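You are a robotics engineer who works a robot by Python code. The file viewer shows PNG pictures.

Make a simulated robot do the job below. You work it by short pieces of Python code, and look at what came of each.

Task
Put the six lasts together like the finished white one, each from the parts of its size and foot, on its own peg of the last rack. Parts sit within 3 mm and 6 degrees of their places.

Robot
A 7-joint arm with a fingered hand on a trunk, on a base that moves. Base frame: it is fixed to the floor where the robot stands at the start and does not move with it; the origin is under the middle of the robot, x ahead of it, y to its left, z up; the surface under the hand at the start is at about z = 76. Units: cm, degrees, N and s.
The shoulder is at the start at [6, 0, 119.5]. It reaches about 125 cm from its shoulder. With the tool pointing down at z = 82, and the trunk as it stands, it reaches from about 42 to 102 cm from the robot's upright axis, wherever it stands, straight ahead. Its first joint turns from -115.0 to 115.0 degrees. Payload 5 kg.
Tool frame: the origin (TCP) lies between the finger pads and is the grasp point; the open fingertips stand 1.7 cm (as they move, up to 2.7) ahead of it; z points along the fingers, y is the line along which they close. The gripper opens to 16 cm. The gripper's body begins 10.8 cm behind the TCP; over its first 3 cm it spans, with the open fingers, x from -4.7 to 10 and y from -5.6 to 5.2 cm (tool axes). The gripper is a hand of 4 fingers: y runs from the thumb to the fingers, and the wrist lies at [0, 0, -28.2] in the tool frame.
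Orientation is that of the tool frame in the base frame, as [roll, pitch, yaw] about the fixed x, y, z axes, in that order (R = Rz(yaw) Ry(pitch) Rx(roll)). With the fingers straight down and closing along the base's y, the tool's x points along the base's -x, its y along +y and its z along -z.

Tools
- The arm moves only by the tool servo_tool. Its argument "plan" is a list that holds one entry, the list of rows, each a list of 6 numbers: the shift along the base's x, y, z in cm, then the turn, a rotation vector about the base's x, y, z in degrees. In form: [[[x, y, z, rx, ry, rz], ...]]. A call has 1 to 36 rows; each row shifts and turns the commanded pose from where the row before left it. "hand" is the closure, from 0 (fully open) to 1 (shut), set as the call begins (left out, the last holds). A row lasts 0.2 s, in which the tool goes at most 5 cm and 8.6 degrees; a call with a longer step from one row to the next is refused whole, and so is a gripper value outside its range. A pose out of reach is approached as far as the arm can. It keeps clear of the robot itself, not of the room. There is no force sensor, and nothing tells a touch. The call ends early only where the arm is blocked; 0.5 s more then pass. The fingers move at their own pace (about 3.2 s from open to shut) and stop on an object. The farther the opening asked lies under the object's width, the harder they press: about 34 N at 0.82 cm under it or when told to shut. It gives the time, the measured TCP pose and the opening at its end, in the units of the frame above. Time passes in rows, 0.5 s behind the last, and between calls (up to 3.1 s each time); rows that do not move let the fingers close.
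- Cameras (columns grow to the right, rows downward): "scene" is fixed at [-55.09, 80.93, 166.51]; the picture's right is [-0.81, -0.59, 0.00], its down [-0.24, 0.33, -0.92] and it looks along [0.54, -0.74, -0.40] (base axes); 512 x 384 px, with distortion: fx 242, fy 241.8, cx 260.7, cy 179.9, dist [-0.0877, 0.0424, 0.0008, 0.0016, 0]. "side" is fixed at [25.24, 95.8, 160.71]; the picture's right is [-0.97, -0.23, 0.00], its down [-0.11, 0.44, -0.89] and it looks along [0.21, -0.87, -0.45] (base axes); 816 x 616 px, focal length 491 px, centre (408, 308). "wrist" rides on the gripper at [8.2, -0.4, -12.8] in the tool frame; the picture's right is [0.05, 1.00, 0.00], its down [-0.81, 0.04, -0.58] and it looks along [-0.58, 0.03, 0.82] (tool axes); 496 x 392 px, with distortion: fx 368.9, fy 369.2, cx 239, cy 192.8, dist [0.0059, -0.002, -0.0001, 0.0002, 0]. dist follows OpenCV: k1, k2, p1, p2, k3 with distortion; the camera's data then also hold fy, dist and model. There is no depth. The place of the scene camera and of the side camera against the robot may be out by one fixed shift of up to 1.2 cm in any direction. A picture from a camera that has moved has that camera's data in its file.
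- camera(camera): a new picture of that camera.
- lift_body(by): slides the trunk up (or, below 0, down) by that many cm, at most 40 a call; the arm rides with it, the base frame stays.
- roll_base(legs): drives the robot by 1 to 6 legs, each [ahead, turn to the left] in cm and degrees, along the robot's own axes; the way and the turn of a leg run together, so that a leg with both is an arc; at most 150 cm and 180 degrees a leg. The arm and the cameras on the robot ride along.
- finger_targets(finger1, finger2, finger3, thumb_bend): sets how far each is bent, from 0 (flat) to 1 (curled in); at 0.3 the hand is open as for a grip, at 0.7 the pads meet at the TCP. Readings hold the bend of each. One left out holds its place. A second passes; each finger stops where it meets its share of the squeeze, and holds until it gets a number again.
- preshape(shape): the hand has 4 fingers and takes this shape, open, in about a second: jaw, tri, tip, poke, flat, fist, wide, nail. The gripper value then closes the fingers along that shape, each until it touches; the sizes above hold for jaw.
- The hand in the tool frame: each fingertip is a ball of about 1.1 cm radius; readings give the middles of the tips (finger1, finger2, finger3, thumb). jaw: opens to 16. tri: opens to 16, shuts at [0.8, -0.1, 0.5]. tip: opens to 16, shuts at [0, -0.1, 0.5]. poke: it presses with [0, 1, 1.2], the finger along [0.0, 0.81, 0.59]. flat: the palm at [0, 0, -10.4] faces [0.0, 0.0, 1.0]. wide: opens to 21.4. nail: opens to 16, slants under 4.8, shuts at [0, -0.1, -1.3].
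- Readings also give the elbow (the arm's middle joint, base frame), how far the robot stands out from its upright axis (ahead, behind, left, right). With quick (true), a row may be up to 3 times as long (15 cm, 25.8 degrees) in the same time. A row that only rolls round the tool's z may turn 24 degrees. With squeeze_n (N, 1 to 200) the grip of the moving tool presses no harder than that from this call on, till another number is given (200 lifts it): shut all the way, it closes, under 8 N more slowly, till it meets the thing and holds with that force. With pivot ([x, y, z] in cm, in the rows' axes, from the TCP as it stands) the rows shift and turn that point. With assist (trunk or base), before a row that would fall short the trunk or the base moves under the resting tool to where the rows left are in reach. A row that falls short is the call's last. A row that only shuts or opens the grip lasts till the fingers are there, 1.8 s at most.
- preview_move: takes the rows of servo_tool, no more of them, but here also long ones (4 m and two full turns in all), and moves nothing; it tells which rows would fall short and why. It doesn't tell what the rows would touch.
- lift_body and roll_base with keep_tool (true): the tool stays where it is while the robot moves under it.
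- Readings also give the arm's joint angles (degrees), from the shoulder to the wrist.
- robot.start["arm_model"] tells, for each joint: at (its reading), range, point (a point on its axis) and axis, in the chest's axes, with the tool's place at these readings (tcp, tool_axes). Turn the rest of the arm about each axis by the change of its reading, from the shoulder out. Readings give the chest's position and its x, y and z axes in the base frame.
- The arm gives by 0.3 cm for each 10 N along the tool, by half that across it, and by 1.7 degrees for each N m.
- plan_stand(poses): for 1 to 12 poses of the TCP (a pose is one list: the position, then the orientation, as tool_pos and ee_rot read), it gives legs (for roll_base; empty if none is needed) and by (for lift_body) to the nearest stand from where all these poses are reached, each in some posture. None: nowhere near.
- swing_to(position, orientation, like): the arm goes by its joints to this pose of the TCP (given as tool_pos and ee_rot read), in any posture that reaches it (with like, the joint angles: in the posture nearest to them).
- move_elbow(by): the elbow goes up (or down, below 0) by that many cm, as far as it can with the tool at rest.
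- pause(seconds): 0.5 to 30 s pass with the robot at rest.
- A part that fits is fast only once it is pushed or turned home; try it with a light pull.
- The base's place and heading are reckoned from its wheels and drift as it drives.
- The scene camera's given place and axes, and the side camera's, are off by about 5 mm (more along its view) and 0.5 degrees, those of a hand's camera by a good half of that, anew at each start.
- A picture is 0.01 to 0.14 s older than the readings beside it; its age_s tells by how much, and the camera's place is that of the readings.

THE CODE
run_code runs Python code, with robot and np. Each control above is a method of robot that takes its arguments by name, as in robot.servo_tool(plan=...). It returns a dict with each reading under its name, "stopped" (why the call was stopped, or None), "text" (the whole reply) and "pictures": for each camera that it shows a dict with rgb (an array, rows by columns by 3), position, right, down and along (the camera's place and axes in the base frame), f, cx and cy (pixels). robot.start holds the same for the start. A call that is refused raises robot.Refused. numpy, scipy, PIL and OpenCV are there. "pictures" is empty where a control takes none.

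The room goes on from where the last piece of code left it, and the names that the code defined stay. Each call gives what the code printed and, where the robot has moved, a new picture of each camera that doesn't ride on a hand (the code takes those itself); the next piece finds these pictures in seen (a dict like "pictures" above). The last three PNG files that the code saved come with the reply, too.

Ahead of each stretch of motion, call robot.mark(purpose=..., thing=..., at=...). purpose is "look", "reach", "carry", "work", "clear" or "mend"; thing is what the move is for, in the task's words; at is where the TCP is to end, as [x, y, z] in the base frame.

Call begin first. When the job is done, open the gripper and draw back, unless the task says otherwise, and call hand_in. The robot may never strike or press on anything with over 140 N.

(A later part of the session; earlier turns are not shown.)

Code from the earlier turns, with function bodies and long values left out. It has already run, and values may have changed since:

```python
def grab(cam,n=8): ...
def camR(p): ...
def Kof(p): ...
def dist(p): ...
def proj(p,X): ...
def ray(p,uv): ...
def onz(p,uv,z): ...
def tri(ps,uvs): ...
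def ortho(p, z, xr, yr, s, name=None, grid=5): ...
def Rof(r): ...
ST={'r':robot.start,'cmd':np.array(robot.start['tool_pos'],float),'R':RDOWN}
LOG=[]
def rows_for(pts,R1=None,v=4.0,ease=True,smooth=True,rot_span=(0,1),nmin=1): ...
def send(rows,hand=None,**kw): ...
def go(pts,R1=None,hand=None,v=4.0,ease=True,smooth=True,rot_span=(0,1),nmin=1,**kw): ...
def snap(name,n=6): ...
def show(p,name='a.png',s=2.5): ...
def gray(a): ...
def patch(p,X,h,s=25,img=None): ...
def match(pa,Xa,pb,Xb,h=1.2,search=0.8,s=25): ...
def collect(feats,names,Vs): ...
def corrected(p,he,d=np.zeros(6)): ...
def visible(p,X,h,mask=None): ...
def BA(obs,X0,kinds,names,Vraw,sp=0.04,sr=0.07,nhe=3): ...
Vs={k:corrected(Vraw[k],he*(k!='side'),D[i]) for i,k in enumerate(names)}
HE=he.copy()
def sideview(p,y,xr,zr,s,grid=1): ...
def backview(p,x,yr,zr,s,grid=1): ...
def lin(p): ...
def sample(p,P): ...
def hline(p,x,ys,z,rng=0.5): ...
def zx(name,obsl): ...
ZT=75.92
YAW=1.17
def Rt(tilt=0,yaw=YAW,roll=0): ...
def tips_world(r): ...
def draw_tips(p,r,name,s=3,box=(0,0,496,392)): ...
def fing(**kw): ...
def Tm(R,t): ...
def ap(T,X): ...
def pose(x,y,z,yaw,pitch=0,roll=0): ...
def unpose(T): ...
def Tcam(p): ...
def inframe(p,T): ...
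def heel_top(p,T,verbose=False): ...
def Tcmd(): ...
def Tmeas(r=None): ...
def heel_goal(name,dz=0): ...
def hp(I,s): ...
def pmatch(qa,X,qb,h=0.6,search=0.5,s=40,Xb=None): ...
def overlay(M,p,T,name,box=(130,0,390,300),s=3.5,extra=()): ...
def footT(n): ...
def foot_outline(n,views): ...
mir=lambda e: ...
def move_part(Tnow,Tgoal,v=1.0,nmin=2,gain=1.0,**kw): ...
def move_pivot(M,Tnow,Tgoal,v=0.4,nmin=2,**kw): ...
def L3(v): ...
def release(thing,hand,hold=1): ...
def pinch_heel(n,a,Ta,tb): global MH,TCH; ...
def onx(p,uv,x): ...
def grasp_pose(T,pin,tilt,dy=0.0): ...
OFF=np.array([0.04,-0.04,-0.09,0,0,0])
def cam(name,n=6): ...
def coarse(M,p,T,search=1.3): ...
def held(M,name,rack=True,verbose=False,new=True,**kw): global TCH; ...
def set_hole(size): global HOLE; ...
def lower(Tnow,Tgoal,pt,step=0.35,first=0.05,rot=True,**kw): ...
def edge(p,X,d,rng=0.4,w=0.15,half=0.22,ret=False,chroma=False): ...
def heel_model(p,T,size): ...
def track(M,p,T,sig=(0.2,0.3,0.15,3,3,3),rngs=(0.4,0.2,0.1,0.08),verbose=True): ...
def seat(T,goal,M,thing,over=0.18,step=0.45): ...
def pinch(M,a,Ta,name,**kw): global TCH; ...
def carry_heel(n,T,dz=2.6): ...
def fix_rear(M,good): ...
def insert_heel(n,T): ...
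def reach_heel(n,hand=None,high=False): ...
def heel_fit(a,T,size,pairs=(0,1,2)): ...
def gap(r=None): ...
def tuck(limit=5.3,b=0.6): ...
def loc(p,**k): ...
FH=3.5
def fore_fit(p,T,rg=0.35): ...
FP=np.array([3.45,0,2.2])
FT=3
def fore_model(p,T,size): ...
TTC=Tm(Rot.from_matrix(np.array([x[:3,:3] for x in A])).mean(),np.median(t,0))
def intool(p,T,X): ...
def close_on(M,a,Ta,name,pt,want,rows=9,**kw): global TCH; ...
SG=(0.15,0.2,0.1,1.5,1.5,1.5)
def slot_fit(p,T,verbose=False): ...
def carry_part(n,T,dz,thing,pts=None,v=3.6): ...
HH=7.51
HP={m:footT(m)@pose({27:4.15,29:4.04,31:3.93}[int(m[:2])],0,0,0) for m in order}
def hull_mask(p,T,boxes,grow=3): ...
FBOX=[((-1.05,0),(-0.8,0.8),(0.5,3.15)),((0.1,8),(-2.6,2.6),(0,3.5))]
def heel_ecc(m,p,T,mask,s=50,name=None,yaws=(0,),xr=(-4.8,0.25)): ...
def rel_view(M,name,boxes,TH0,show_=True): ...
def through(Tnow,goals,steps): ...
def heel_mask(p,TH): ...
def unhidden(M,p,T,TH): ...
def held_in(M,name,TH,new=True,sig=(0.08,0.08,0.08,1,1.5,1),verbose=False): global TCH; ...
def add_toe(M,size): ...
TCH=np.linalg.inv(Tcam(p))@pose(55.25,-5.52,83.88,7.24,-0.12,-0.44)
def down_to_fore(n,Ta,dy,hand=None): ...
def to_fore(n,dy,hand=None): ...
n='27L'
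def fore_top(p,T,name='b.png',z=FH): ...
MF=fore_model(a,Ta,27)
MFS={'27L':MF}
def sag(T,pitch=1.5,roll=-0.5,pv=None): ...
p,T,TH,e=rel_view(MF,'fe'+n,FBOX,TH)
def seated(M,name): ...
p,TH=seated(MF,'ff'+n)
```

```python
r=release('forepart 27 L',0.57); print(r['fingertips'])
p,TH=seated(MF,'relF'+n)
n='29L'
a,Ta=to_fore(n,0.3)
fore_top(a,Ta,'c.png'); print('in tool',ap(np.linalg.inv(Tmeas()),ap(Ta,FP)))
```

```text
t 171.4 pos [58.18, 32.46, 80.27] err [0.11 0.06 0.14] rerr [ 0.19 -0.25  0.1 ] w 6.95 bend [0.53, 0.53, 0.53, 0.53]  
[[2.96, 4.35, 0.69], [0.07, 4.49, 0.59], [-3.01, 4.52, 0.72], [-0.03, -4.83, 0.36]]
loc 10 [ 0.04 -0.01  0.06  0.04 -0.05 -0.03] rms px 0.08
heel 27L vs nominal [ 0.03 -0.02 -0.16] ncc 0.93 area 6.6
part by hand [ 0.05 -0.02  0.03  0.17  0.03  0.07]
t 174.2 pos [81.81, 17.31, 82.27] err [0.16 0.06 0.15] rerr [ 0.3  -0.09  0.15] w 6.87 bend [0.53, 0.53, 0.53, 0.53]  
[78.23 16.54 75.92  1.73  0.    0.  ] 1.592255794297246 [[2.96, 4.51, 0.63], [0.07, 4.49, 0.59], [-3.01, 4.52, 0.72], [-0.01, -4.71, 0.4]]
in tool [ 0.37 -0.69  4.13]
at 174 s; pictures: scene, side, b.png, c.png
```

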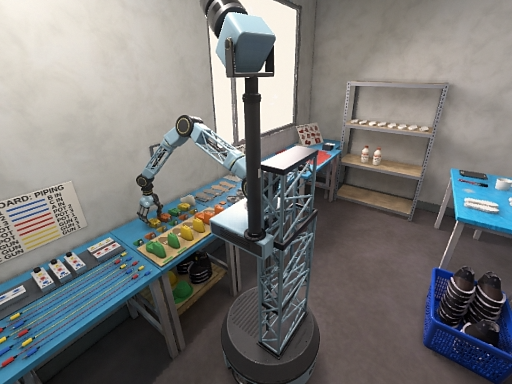

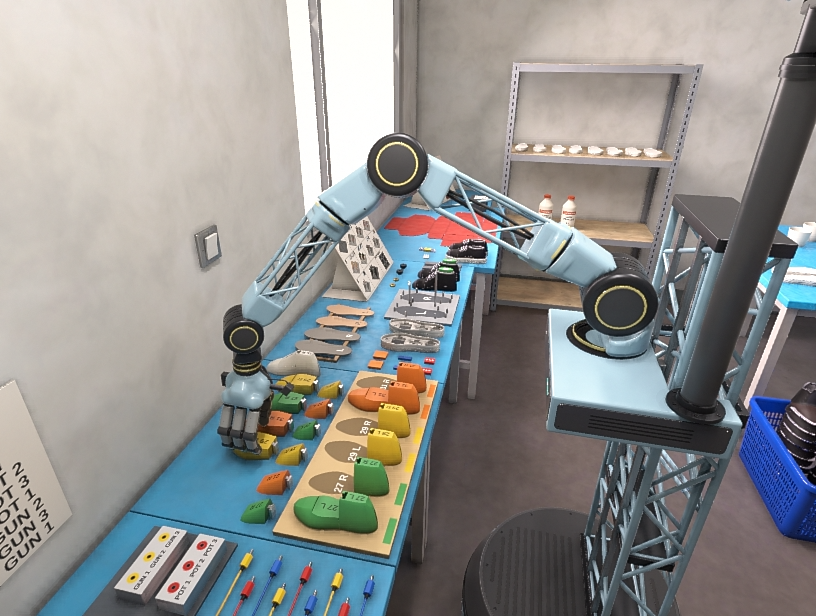

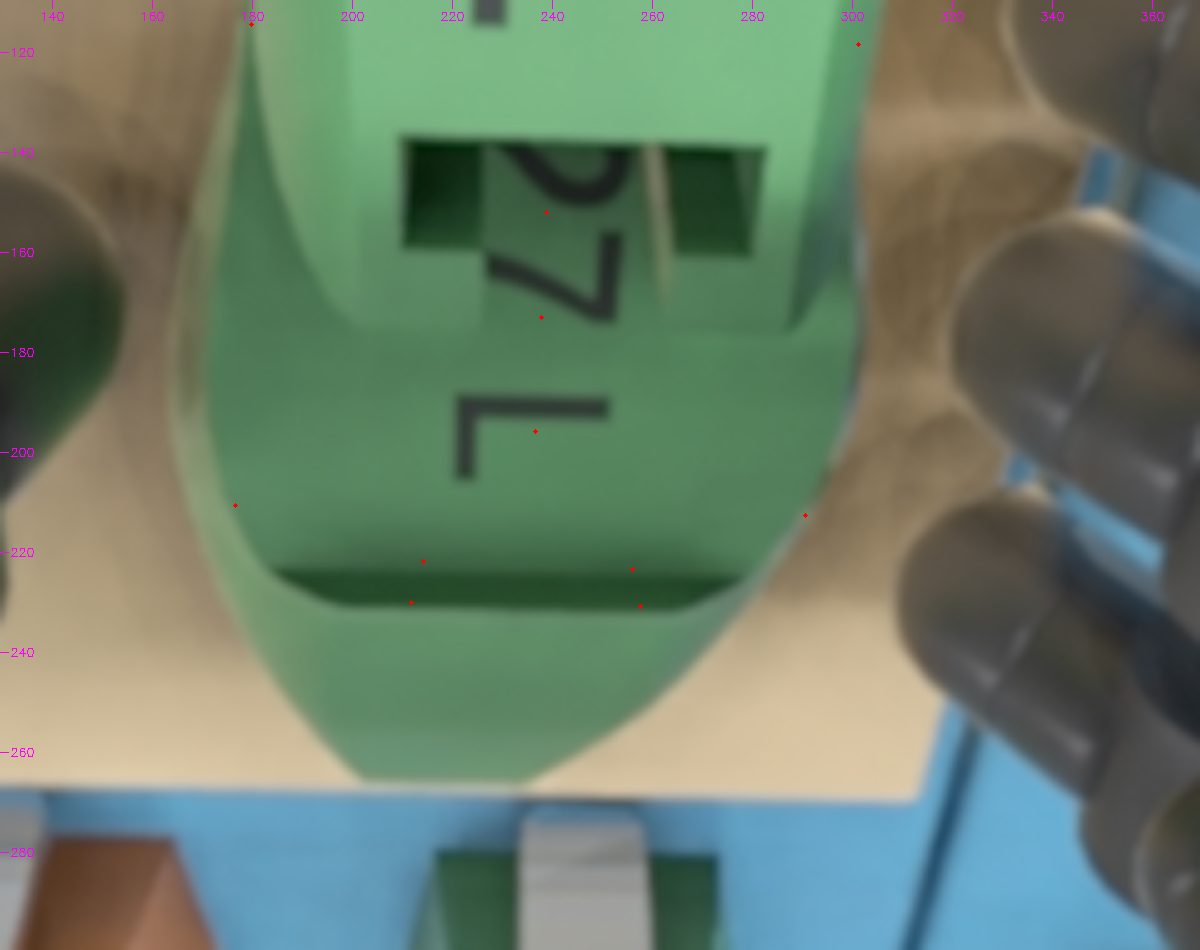

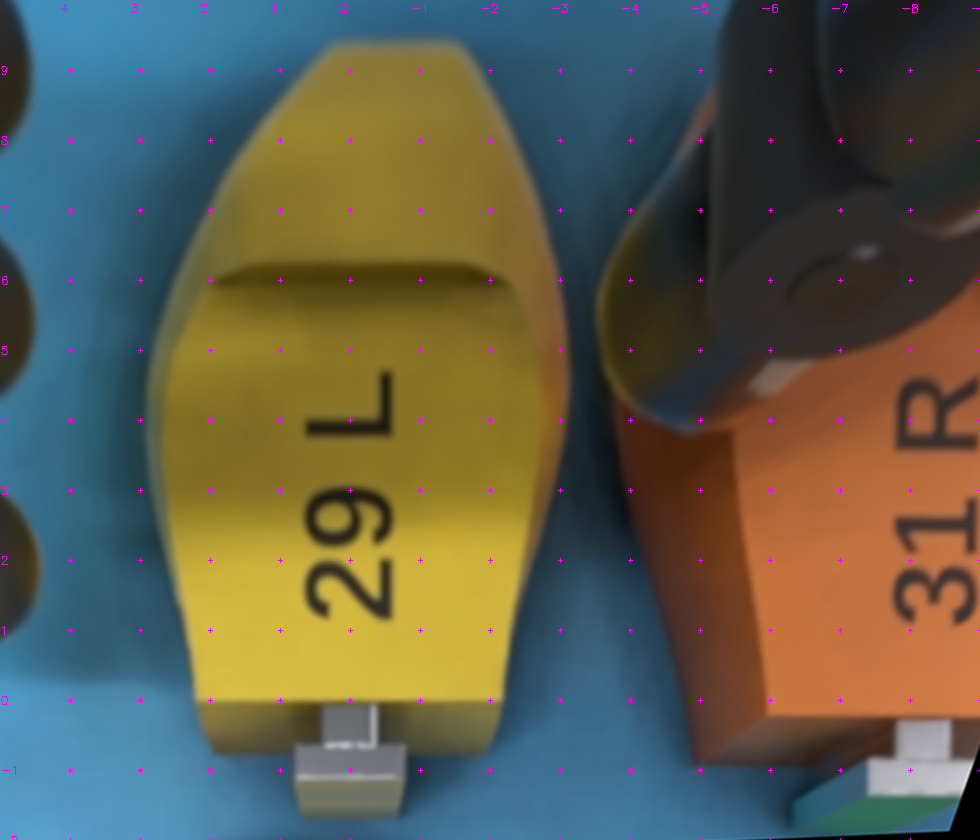

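```python
a1=Vs['pre27L']; a2=Vs['pre29L']; a0=Vs['fa27L']
for X in ([2.0,0,FH],[3.0,0,FH],[4.25,0,FH]):
    P=ap(Ta,X)
    for aa in (a1,a0):
        m=pmatch(a2,P,aa,0.7,0.8)
        if m: print(X,m[1],tri([a2,aa],[proj(a2,P),m[0]]))
show(a,'a.png')
# 27L between its two own views
T27=pose(78.13,25.32,ZT,1.89)
for X in ([2.0,0,FH],[3.0,0,FH],[4.25,0,FH]):
    P=ap(T27,X); m=pmatch(a1,P,a0,0.7,0.8); print(m[1],tri([a1,a0],[proj(a1,P),m[0]]))
```

```text
[2.0, 0, 3.5] 0.94782954 (array([80.48, 16.6 , 78.83]), [array([ 0. , -0.7]), array([0. , 0.7])])
[2.0, 0, 3.5] 0.23707202 (array([80.64, 16.66, 79.06]), [array([1. , 4.9]), array([-2. , -5.8])])
[3.0, 0, 3.5] 0.9888946 (array([81.5 , 16.64, 78.86]), [array([ 0. , -0.7]), array([0. , 0.7])])
[4.25, 0, 3.5] 0.9906891 (array([82.77, 16.67, 78.9 ]), [array([ 0. , -0.6]), array([0. , 0.6])])
[4.25, 0, 3.5] 0.4698573 (array([83.22, 16.69, 78.31]), [array([0.2, 0.7]), array([-0.2, -0.8])])
0.99035215 (array([80.37, 25.41, 78.9 ]), [array([ 0.6, -0.2]), array([-0.7,  0.2])])
0.9903795 (array([81.39, 25.44, 78.92]), [array([ 0.6, -0.2]), array([-0.7,  0.2])])
0.99289274 (array([82.65, 25.49, 78.98]), [array([ 0.6, -0.2]), array([-0.7,  0.2])])
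at 174 s; pictures: a.png
```

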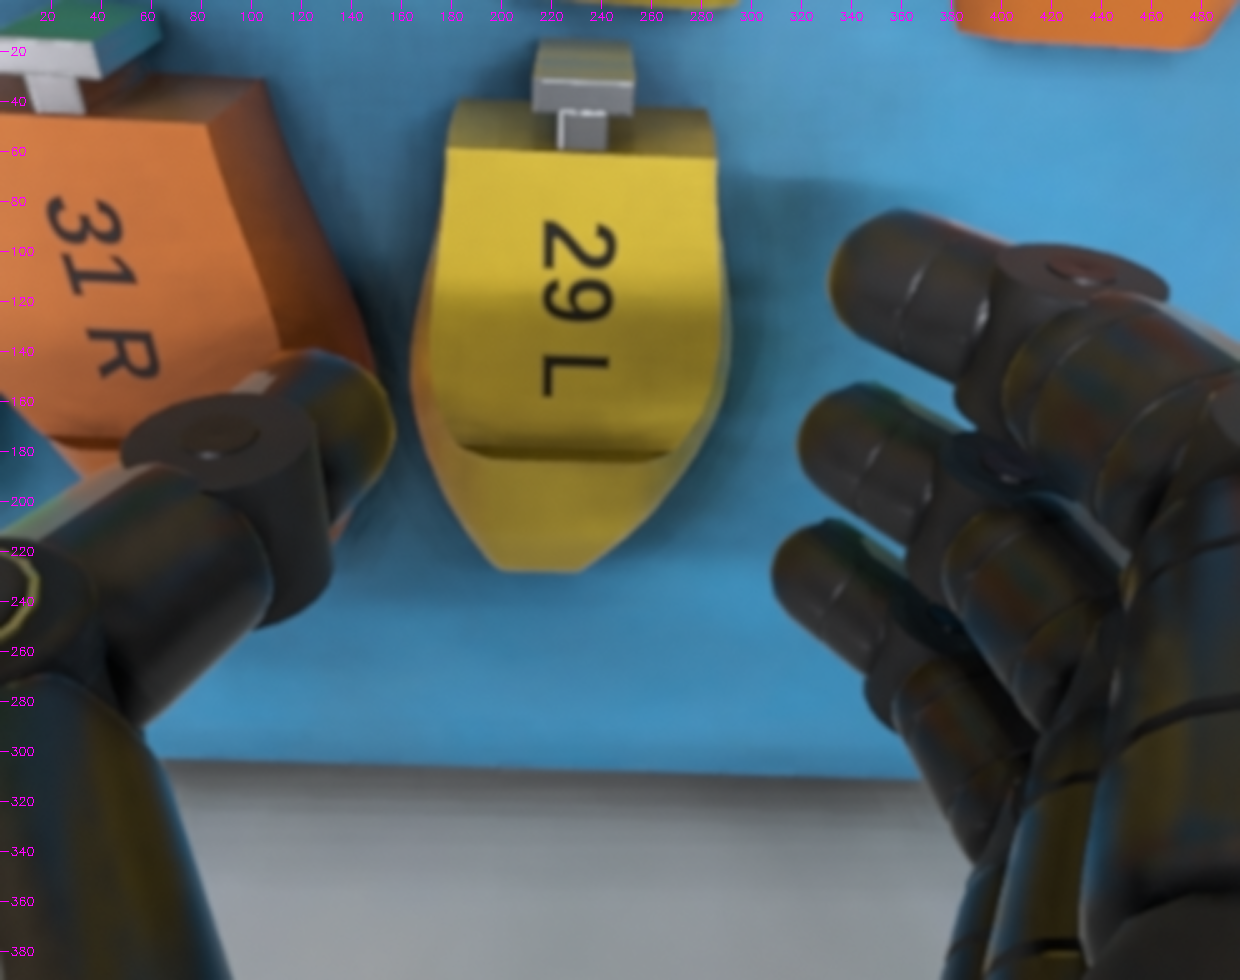

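```python
def chk(T,A,Bs,Xs=([2.0,0,FH],[3.0,0,FH],[4.25,0,FH])):
    for b in Bs:
        out=[]
        for X in Xs:
            P=ap(T,X); m=pmatch(Vs[A],P,Vs[b],0.7,0.9)
            if m and m[1]>0.8: out.append(np.round(tri([Vs[A],Vs[b]],[proj(Vs[A],P),m[0]])[0],2))
        print(A,b,np.round(Vs[b]['position'],1),out)
chk(T27,'pre27L',['pre31L','fa31L','p4','p3','p2','p1'])
chk(Ta,'pre29L',['pre27L','p4','p3','p2','p1'])
chk(Ta@pose(0,-8.35,0,0),'pre29L',['p4','p3','p2','p1'])
T31=pose(77.78,34.38,ZT,YAW)
chk(T31,'pre31L',['fa31L','p4','p3','p2'])
print(Vs['pre27L']['position'],Vs['pre29L']['position'],HE,OFF)
```

```text
pre27L pre31L [72.4 33.7 94. ] [array([80.21, 25.38, 79.15]), array([81.21, 25.41, 79.18]), array([82.46, 25.46, 79.22])]
pre27L fa31L [72.3 33.8 90.9] []
pre27L p4 [ 62.2  28.3 101.9] [array([80.27, 25.52, 79.25]), array([81.31, 25.55, 79.21]), array([82.59, 25.58, 79.2 ])]
pre27L p3 [ 42.9  24.4 103.8] [array([82.28, 25.59, 79.57])]
pre27L p2 [ 42.9   7.6 106.6] [array([82.11, 25.52, 79.75])]
pre27L p1 [ 45.   -9.6 111.7] []
pre29L pre27L [73.  25.5 94.4] [array([80.48, 16.6 , 78.83]), array([81.5 , 16.64, 78.86]), array([82.77, 16.67, 78.9 ])]
pre29L p4 [ 62.2  28.3 101.9] [array([80.57, 16.65, 78.91]), array([81.61, 16.68, 78.9 ]), array([82.89, 16.71, 78.91])]
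pre29L p3 [ 42.9  24.4 103.8] []
pre29L p2 [ 42.9   7.6 106.6] []
pre29L p1 [ 45.   -9.6 111.7] []
pre29L p4 [ 62.2  28.3 101.9] [array([81.32,  9.5 , 81.61])]
pre29L p3 [ 42.9  24.4 103.8] []
pre29L p2 [ 42.9   7.6 106.6] []
pre29L p1 [ 45.   -9.6 111.7] [array([81.46,  8.31, 79.5 ])]
pre31L fa31L [72.3 33.8 90.9] [array([78.84, 34.43, 81.25]), array([79.81, 34.46, 81.07]), array([81.01, 34.49, 80.94])]
pre31L p4 [ 62.2  28.3 101.9] [array([79.4 , 34.4 , 80.14]), array([80.32, 34.41, 80.2 ]), array([81.47, 34.42, 80.27])]
pre31L p3 [ 42.9  24.4 103.8] []
pre31L p2 [ 42.9   7.6 106.6] []
[72.96 25.49 94.43] [73.07 16.41 94.41] [ 0.25  0.11 -0.08] [ 0.04 -0.04 -0.09  0.    0.    0.  ]
at 174 s; pictures: none, as the robot has not moved
```

```python
for k,T0 in (('pre31L',T31),('fa31L',T31),('pre27L',T27),('fa27L',T27),('pre29L',Ta)):
    T_,w=fore_fit(Vs[k],T0); print(k,intool(Vs[k],T_,FP),ap(np.linalg.inv(Tm(Rof(Vs[k]['tool']),Vs[k]['tool']['tool_pos'])),ap(T_,FP)),unpose(np.linalg.inv(TTC@np.linalg.inv(Tcam(Vs[k]))@T_)@Tm(Rt(FT,0).inv(),np.zeros(3)))[3:])
print(unpose(TTC))
for l in LOG[-16:]: print(l[0],l[2]['tool_pos'])
```

```text
pre31L [ 0.27 -0.26  3.58] [ 0.44 -0.47  3.68] [ 0.33 -0.03  0.18]
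fa31L [-0.18 -0.14  0.53] [-0.25 -0.23  0.51] [ 0.37 -0.23  0.27]
pre27L [ 0.37 -0.74  3.97] [ 0.38 -0.85  4.1 ] [-0.73  0.06  0.15]
fa27L [-0.04 -0.19  0.51] [ 0.16 -0.25  0.59] [ 0.07 -0.09  0.07]
pre29L [ 0.41 -0.55  3.97] [ 0.37 -0.69  4.13] [-0.38 -0.07  0.36]
[  8.14  -0.47 -12.76  87.17  -0.07 -35.52]
[81.15 34.63 81.02] [81.34, 34.77, 81.09]
[58.09 -5.71 88.3 ] [58.24, -5.67, 88.33]
[58.35 -4.91 87.78] [58.47, -5.02, 87.76]
[58.42 -4.82 86.61] [58.6, -4.9, 86.63]
[58.49 -5.55 82.3 ] [58.69, -5.53, 82.4]
[58.49 -5.61 79.75] [58.73, -5.66, 80.05]
[58.49 -5.61 79.75] [58.66, -5.64, 79.85]
[81.59 26.13 82.12] [81.72, 26.28, 82.24]
[81.4  25.75 78.72] [81.59, 25.72, 78.72]
[81.48 25.72 78.72] [81.54, 25.82, 78.71]
[58.12 32.45 88.36] [58.24, 32.56, 88.32]
[58.02 32.21 87.87] [58.08, 32.26, 87.79]
[58.06 32.16 86.63] [58.19, 32.12, 86.44]
[58.07 32.4  80.13] [58.17, 32.49, 80.26]
[58.07 32.4  80.13] [58.18, 32.46, 80.27]
[81.65 17.25 82.12] [81.81, 17.31, 82.27]
at 174 s; pictures: none, as the robot has not moved
```

```python
def down_to_fore(n,a,Ta,dy,s=3.4,hand=None):
    Tt=Tcam(a)@np.linalg.inv(TTC)   # the tool, as the picture has it
    g,R=grasp_pose(Ta,np.array([s,0,2.2]),FT,dy); d=g-Tt[:3,3]; d[2]=g[2]-ST['cmd'][2]
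    d[:2]+=0.4*(np.array(ST['r']['tool_pos'])-ST['cmd']-[0.13,0.03,0])[:2]; print(d)
    rv=(R*ST['R'].inv()).as_rotvec(degrees=True)
    r=send([[d[0],d[1],-0.4,*rv]]+[[0,0,(d[2]+0.4)*f,0,0,0] for f in (0.3,0.3,0.25,0.15)],hand=hand); print(r['fingertips'])
    a=cam('fa'+n); T,w=fore_fit(a,Ta); print(unpose(T),'in tool',intool(a,T,FP))
    return a,T
a,Ta=down_to_fore(n,a,Ta,0.56,s=3.35)
show(a,'a.png')
```

```text
[-0.32  0.04 -3.4 ]
t 175.6 pos [81.49, 17.2, 78.73] err [ 0.16 -0.09  0.01] rerr [0.3  0.11 0.08] w 6.85 bend [0.53, 0.53, 0.53, 0.53]  
[[2.96, 4.51, 0.63], [0.07, 4.49, 0.59], [-3.01, 4.52, 0.72], [-0.01, -4.71, 0.4]]
[78.29 16.61 75.92  1.72  0.    0.  ] in tool [-0.11 -0.48  0.61]
at 176 s; pictures: scene, side, a.png
```

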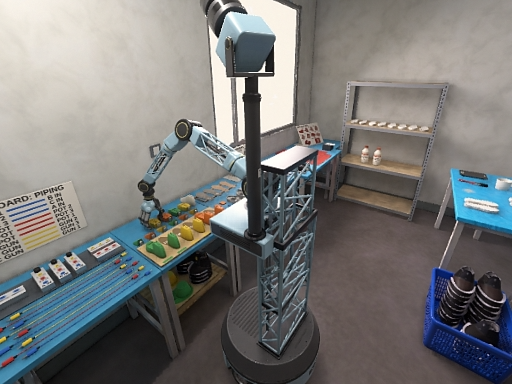

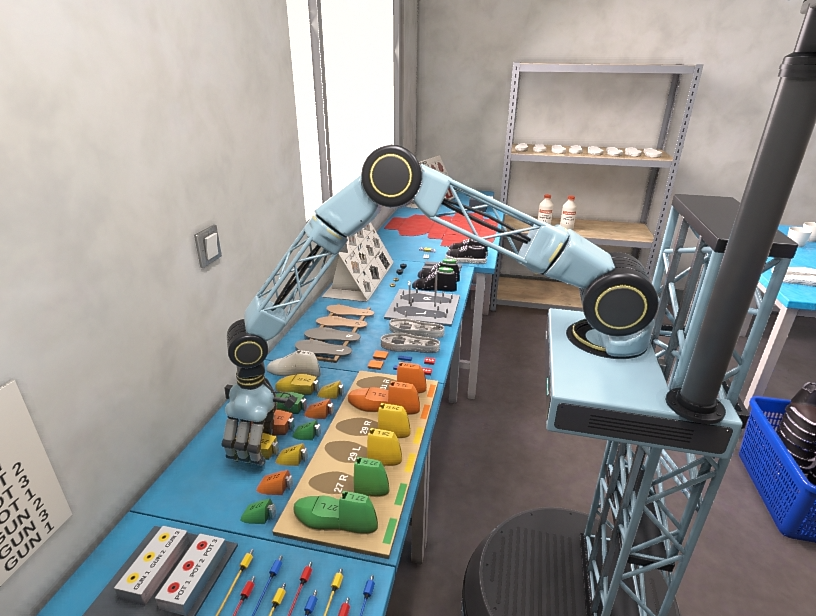

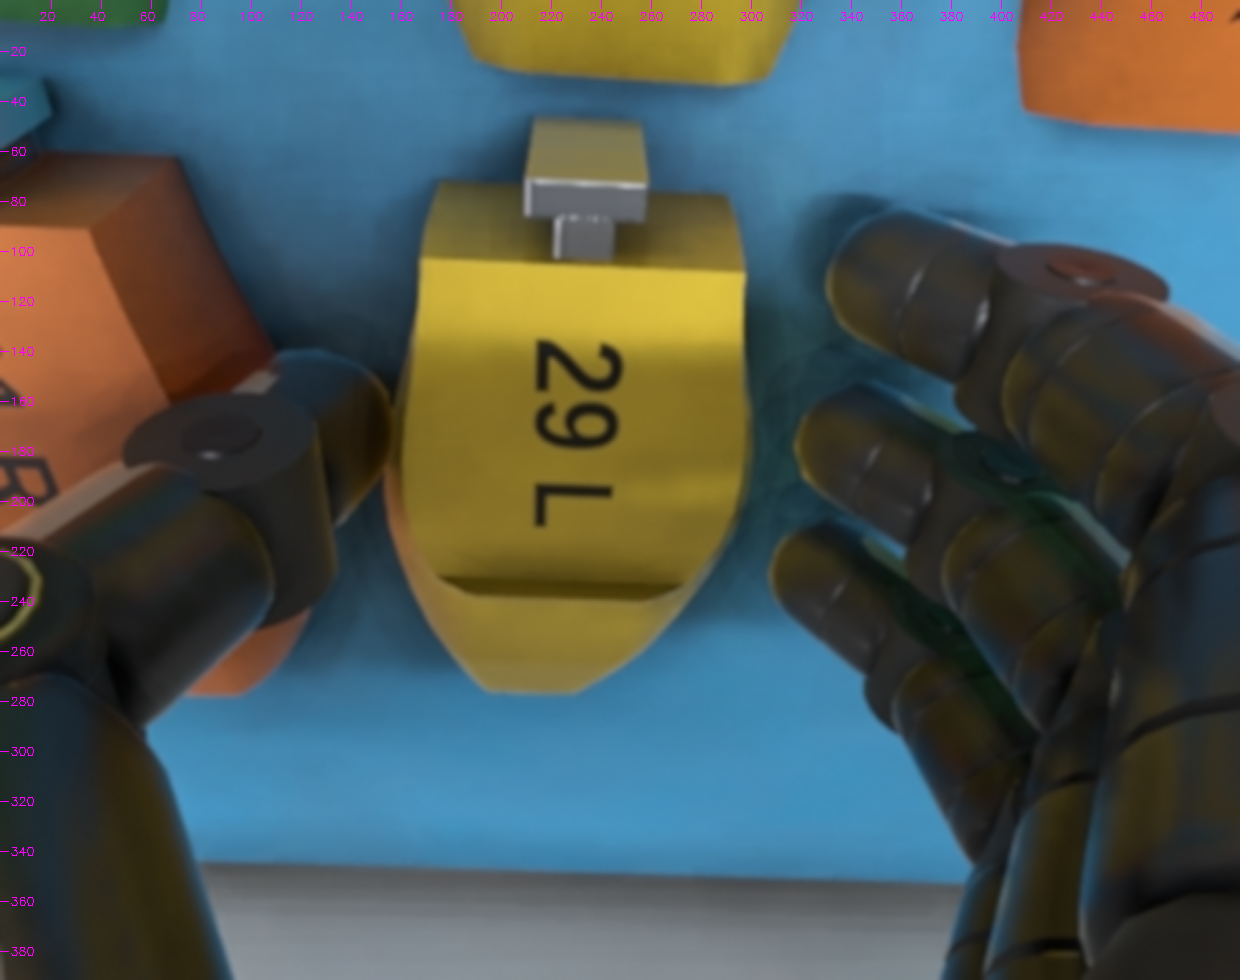

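```python
MF=fore_model(a,Ta,29); add_toe(MF,29); MFS[n]=MF
p,T=close_on(MF,a,Ta,'fb'+n,[0,0,2.0],[3.42,-0.33,0])
overlay(MF,p,T,'b.png'); print(MF['fit'])
```

```text
centre [ 0.08 -0.14  0.  ]
t 177.7 pos [81.63, 17.17, 78.62] err [ 0.22  0.02 -0.1 ] rerr [ 0.41 -0.19  0.09] w 5.32 bend [0.61, 0.58, 0.59, 0.54]  
[[2.95, 2.97, 0.58], [-0.04, 3.49, 0.62], [-2.99, 3.25, 0.58], [0.0, -4.4, 0.47]]
part [78.35 16.45 75.89  2.18  0.1  -0.46] in-hand change [ 0.07 -0.14  0.03] [ 0.42  0.2  -0.51]
(3, 0.09632350436966419)
at 178 s; pictures: scene, side, b.png
```

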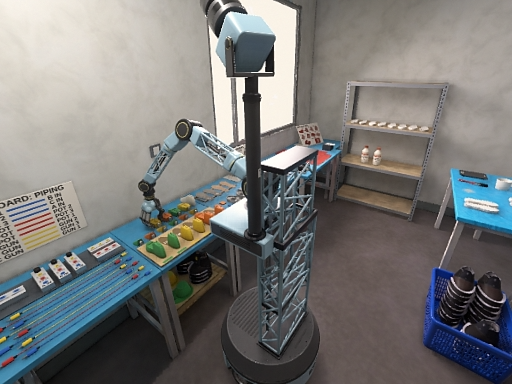

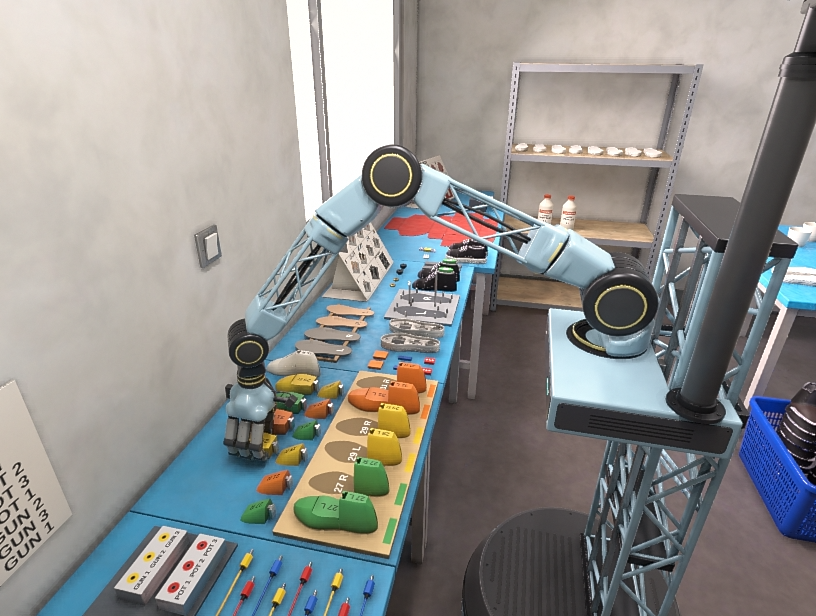

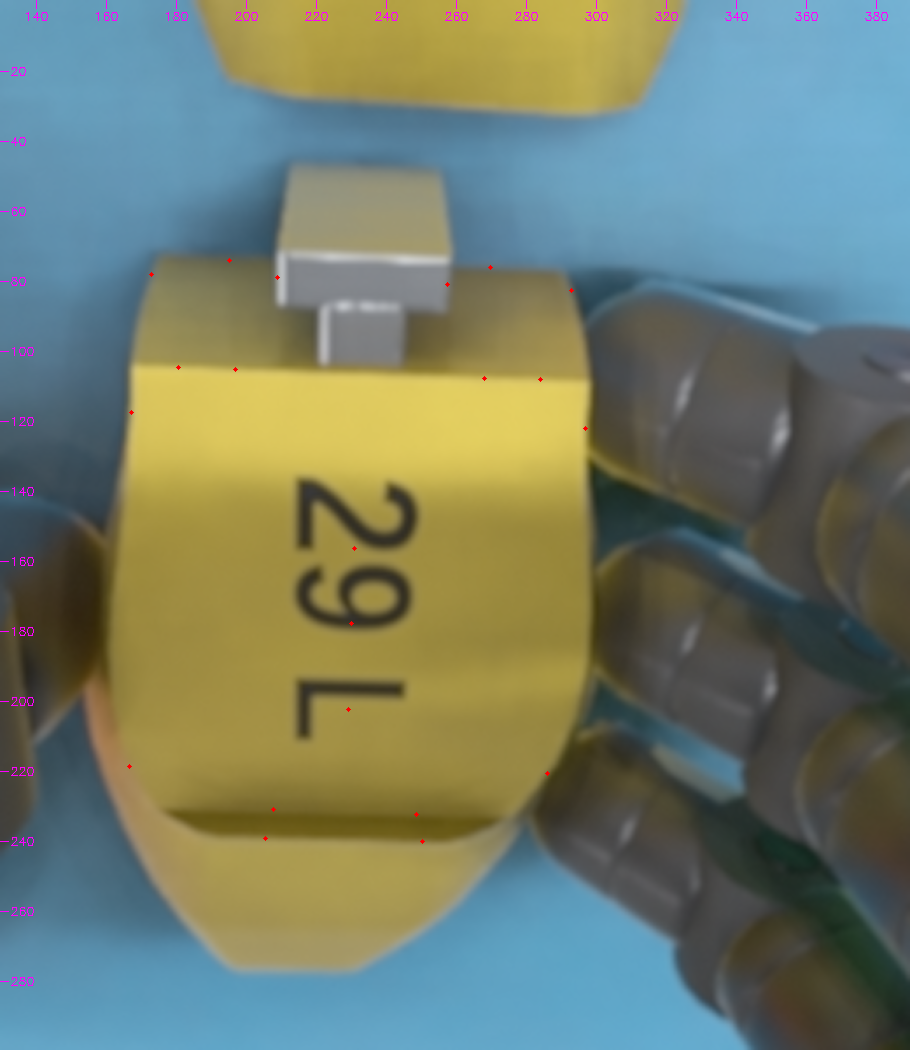

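```python
def over_slot(M,name,boxes=FBOX):
    p,T=held(M,name,sig=(0.15,0.2,0.1,2.5,2.5,2.5)); p,T=held(M,name,new=False,sig=SG); print(M['fit'])
    TH=heel_ecc(n,p,HP[n],hull_mask(p,T,boxes),yaws=(-5,0,5)); print('rel',unpose(np.linalg.inv(TH)@T))
    overlay(M,p,T,'b.png',extra=ap(TH,[[-1.12,.84,HH],[-1.12,-.84,HH],[-.47,.84,HH],[-.47,-.84,HH],[0,1.1,HH],[0,-1.1,HH]])); return p,T,TH
carry_part(n,sag(T,1.3,-0.2),HH+0.55,'forepart 29 L')
p,T,TH=over_slot(MF,'fc'+n)
```

```text
t 180.6 pos [58.22, 13.82, 88.26] err [ 0.18  0.06 -0.01] rerr [0.03 0.1  0.12] w 5.27 bend [0.61, 0.58, 0.6, 0.54]  
[[3.06, 2.76, 0.6], [-0.04, 3.49, 0.62], [-3.01, 3.07, 0.66], [0.0, -4.4, 0.47]]
loc 22 [-0.03 -0.04  0.06 -0.06  0.03  0.11] rms px 0.27
part [54.72 13.25 85.54  1.77  1.4  -0.88] in-hand change [-0.02  0.02 -0.02] [ 0.35  2.45 -0.57]
part [54.72 13.25 85.54  1.77  1.4  -0.88] in-hand change [-0. -0.  0.] [-0.  0. -0.]
(3, 0.38677645058631727)
heel 29L vs nominal [-0.1   0.09  1.33] ncc 0.97 area 2.8
rel [-0.17  0.03  8.16 -0.73  1.4  -0.88]
at 181 s; pictures: scene, side, b.png
```

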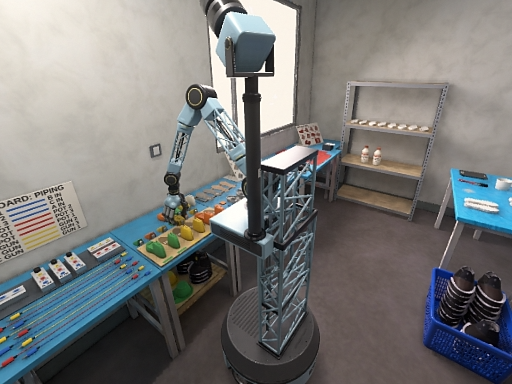

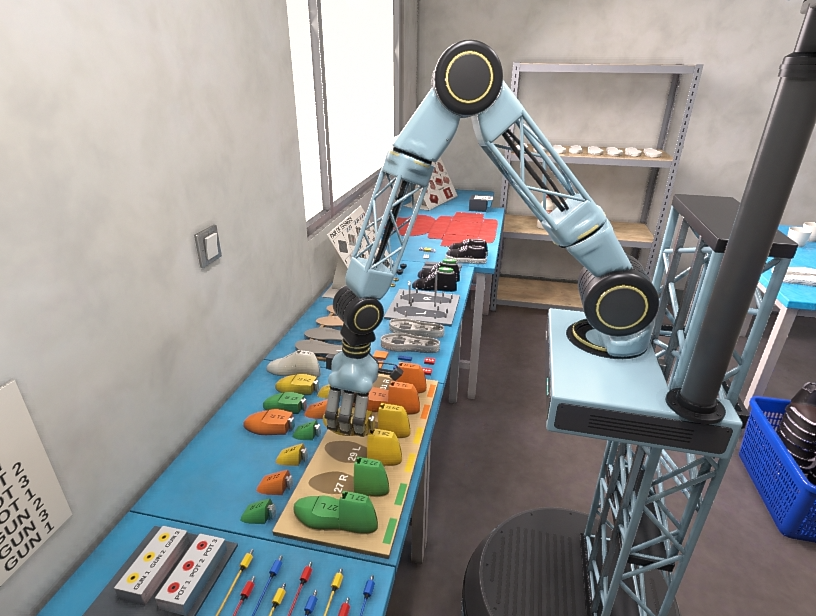

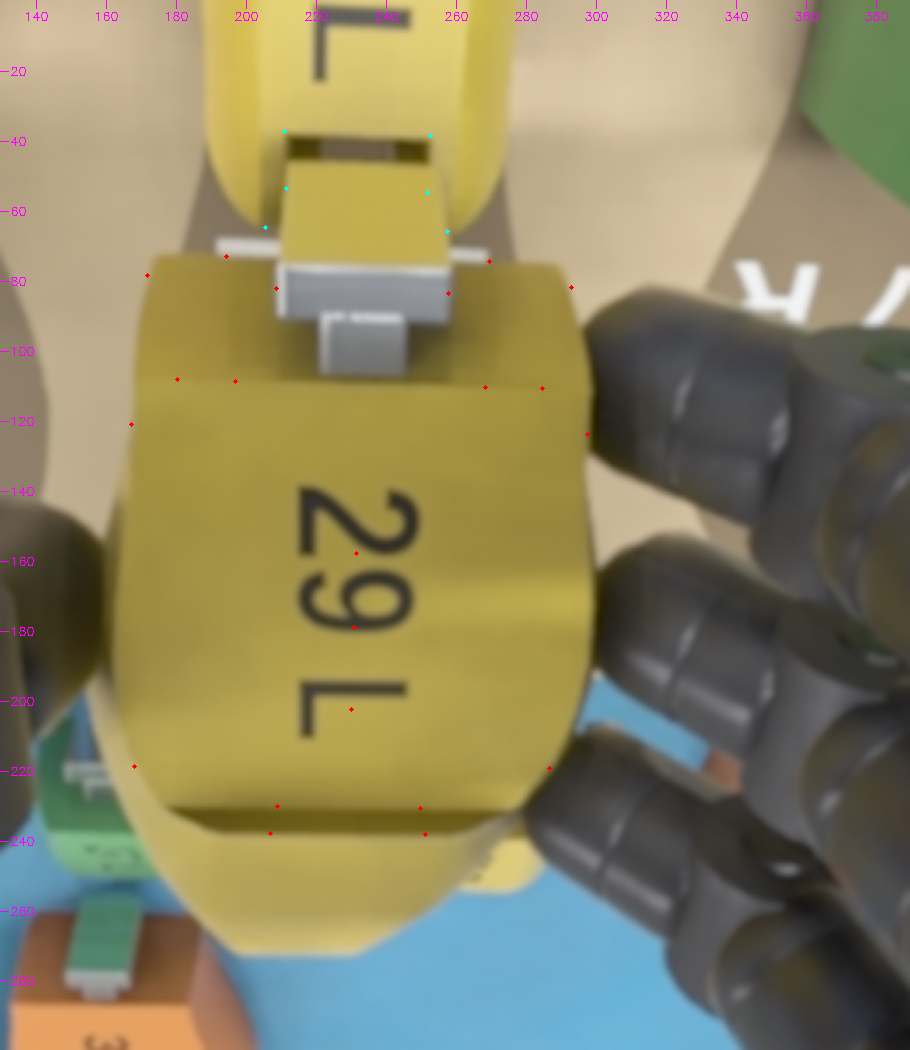

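```python
robot.mark(purpose='work',thing='forepart 29 L',at=L3(ST['cmd']-[0,0,HH+0.6]))
TH=TH@pose(-0.8,0,0,-0.4)@pose(0.8,0,0,0)
move_part(T,TH@pose(0.03,-0.02,HH+0.1,0),v=0.5)
p,T,TH,e=rel_view(MF,'fd'+n,FBOX,TH)
```

```text
t 181.7 pos [58.21, 13.65, 87.66] err [ 0.03 -0.03 -0.14] rerr [0.12 0.08 0.29] w 5.27 bend [0.61, 0.58, 0.6, 0.54]  
loc 23 [-0.04  0.08  0.04 -0.    0.04  0.38] rms px 0.78
part [54.8  13.06 84.99  2.45  0.23  0.13] in-hand change [-0.01 -0.    0.01] [ 0.02  0.17 -0.11]
heel 29L vs nominal [-0.16  0.05  0.71] ncc 0.97 area 2.8
rel [-0.03 -0.13  7.61  0.56  0.23  0.13] fit (3, 0.3634049836576362)
at 182 s; pictures: scene, side, b.png
```

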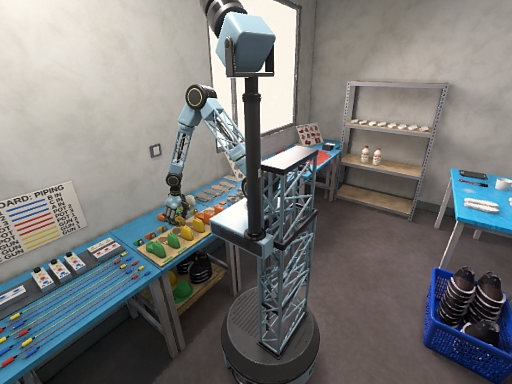

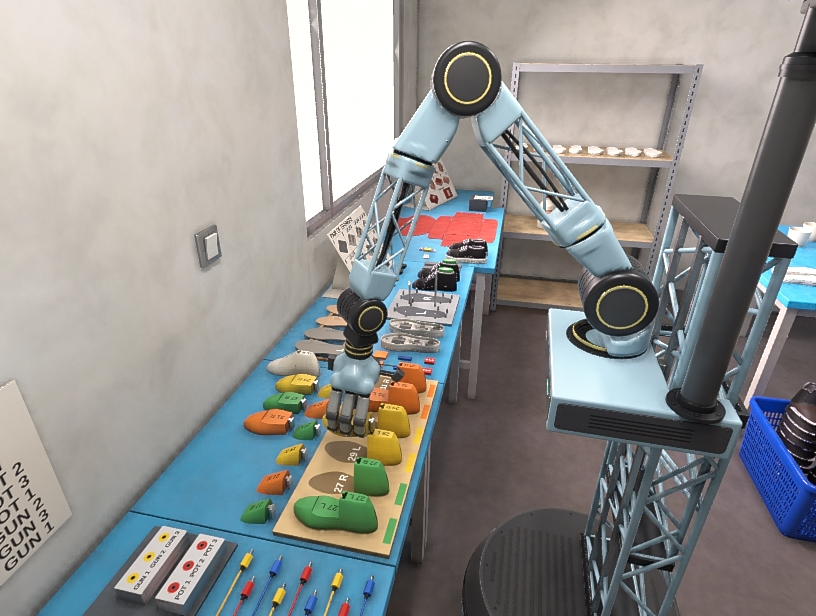

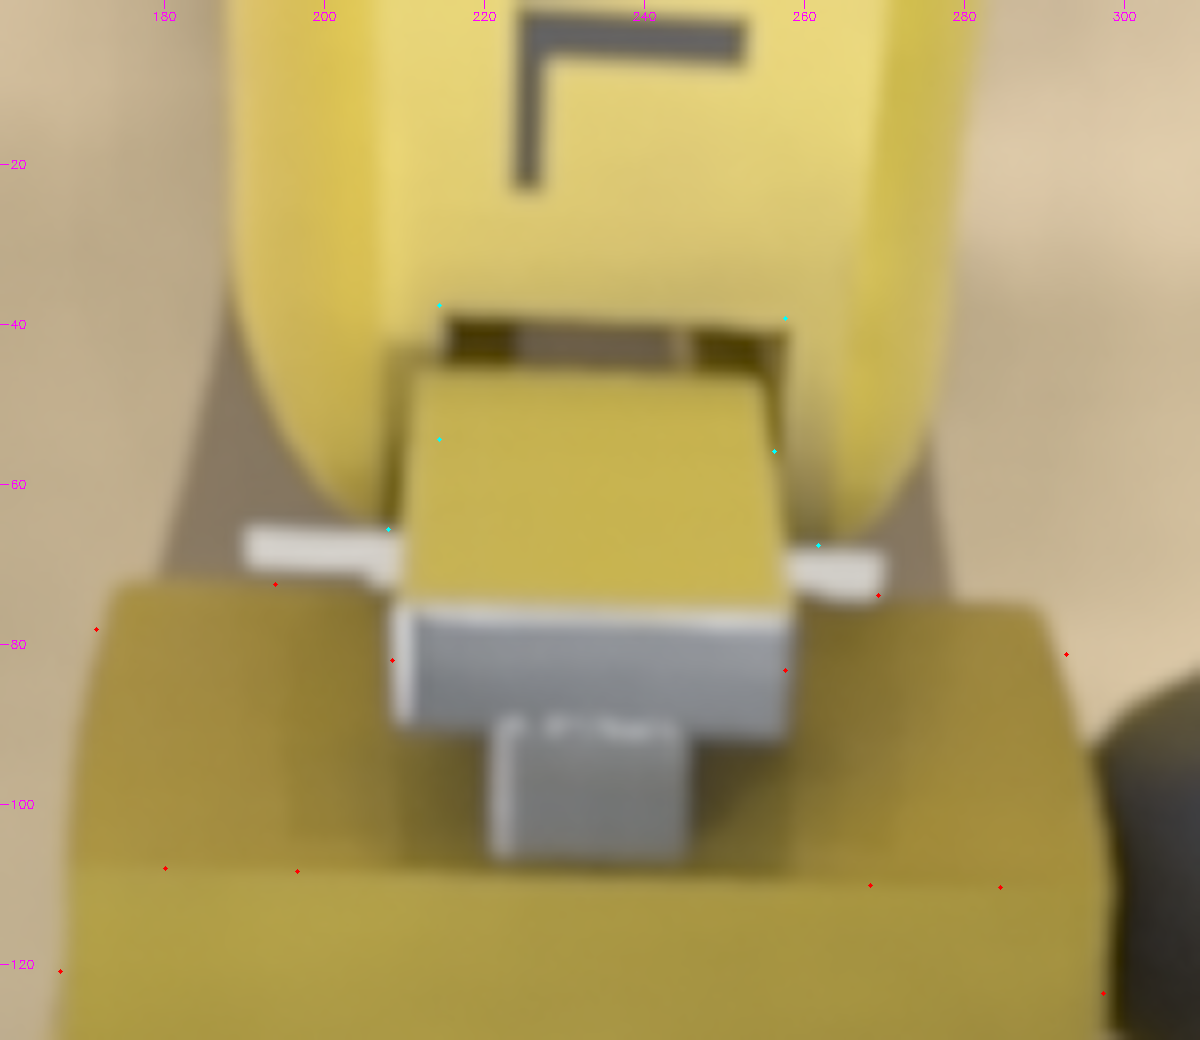

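```python
RP=np.array([-0.78,0,0.3])
lower(T,TH@pose(0.02,0.0,HH-1.1,0),RP,step=0.3,rot=False)
p,T,TH,e=rel_view(MF,'fe'+n,FBOX,TH)
```

```text
shift [ 0.05  0.14 -1.2 ] turn [0. 0. 0.]
t 183.1 pos [58.37, 13.66, 86.68] err [ 0.15 -0.16  0.08] rerr [0.12 0.08 0.29] w 5.26 bend [0.61, 0.58, 0.6, 0.54]  
loc 20 [ 0.02  0.03  0.02  0.17 -0.03 -0.08] rms px 0.33
part [55.12 13.13 83.74  2.02  0.14  0.29] in-hand change [ 0.01  0.   -0.01] [-0.02  0.07 -0.09]
heel 29L vs nominal [0.07 0.02 0.26] ncc 0.97 area 2.8
rel [ 0.06 -0.04  6.36  0.59  0.14  0.29] fit (3, 0.34562624811103065)
at 183 s; pictures: scene, side, b.png
```

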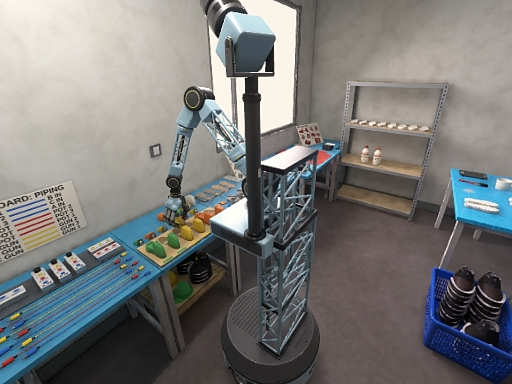

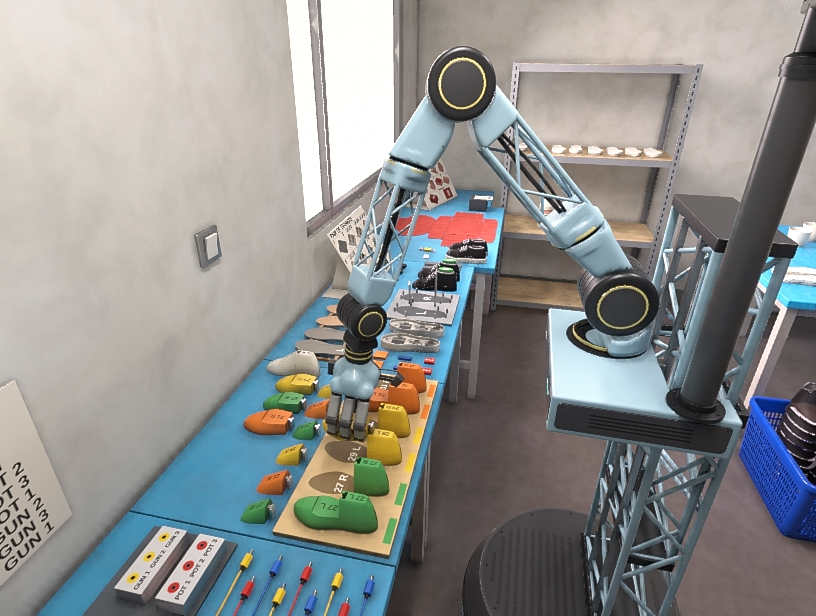

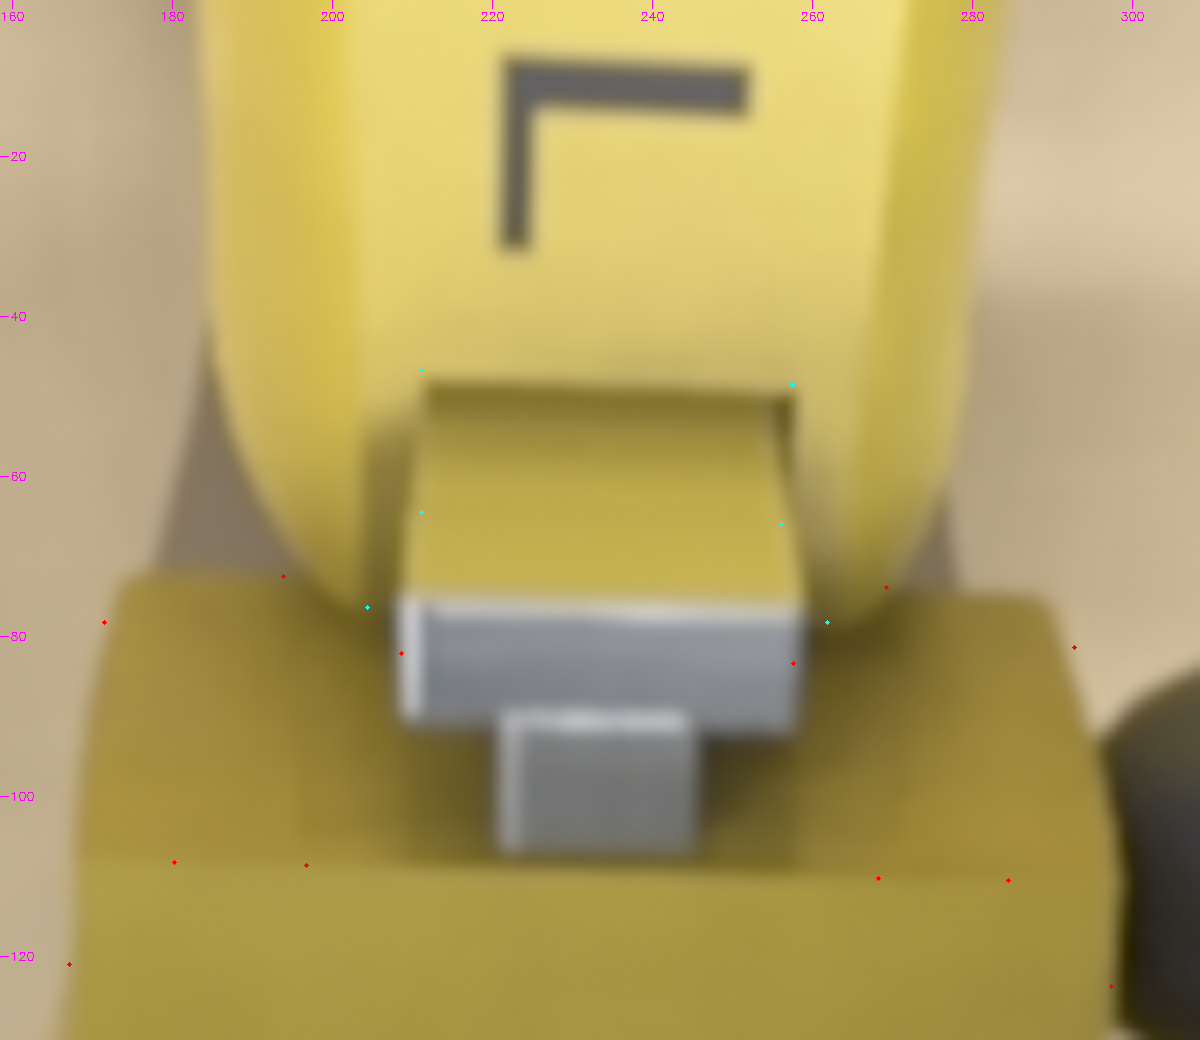

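```python
through(T,[HP[n]@pose(.05,-.03,4.6,0),HP[n]@pose(.03,-.03,0.6,0),HP[n]@pose(.03,-.03,-0.22,0)],[3,6,3])
p,TH=seated(MF,'ff'+n)
```

```text
t 185.8 pos [58.12, 13.82, 80.21] err [-0.01  0.05  0.18] rerr [ 0.21 -0.07  0.42] w 5.26 bend [0.61, 0.58, 0.6, 0.54]  
loc 11 [-0.01  0.04 -0.01  0.16 -0.04  0.13] rms px 0.75
heel 29L vs nominal [-0.04  0.02  0.66] ncc 0.94 area 7.5
part by hand [-0.02  0.07 -0.06 -0.33 -0.13 -0.02]
at 186 s; pictures: scene, side, b.png
```

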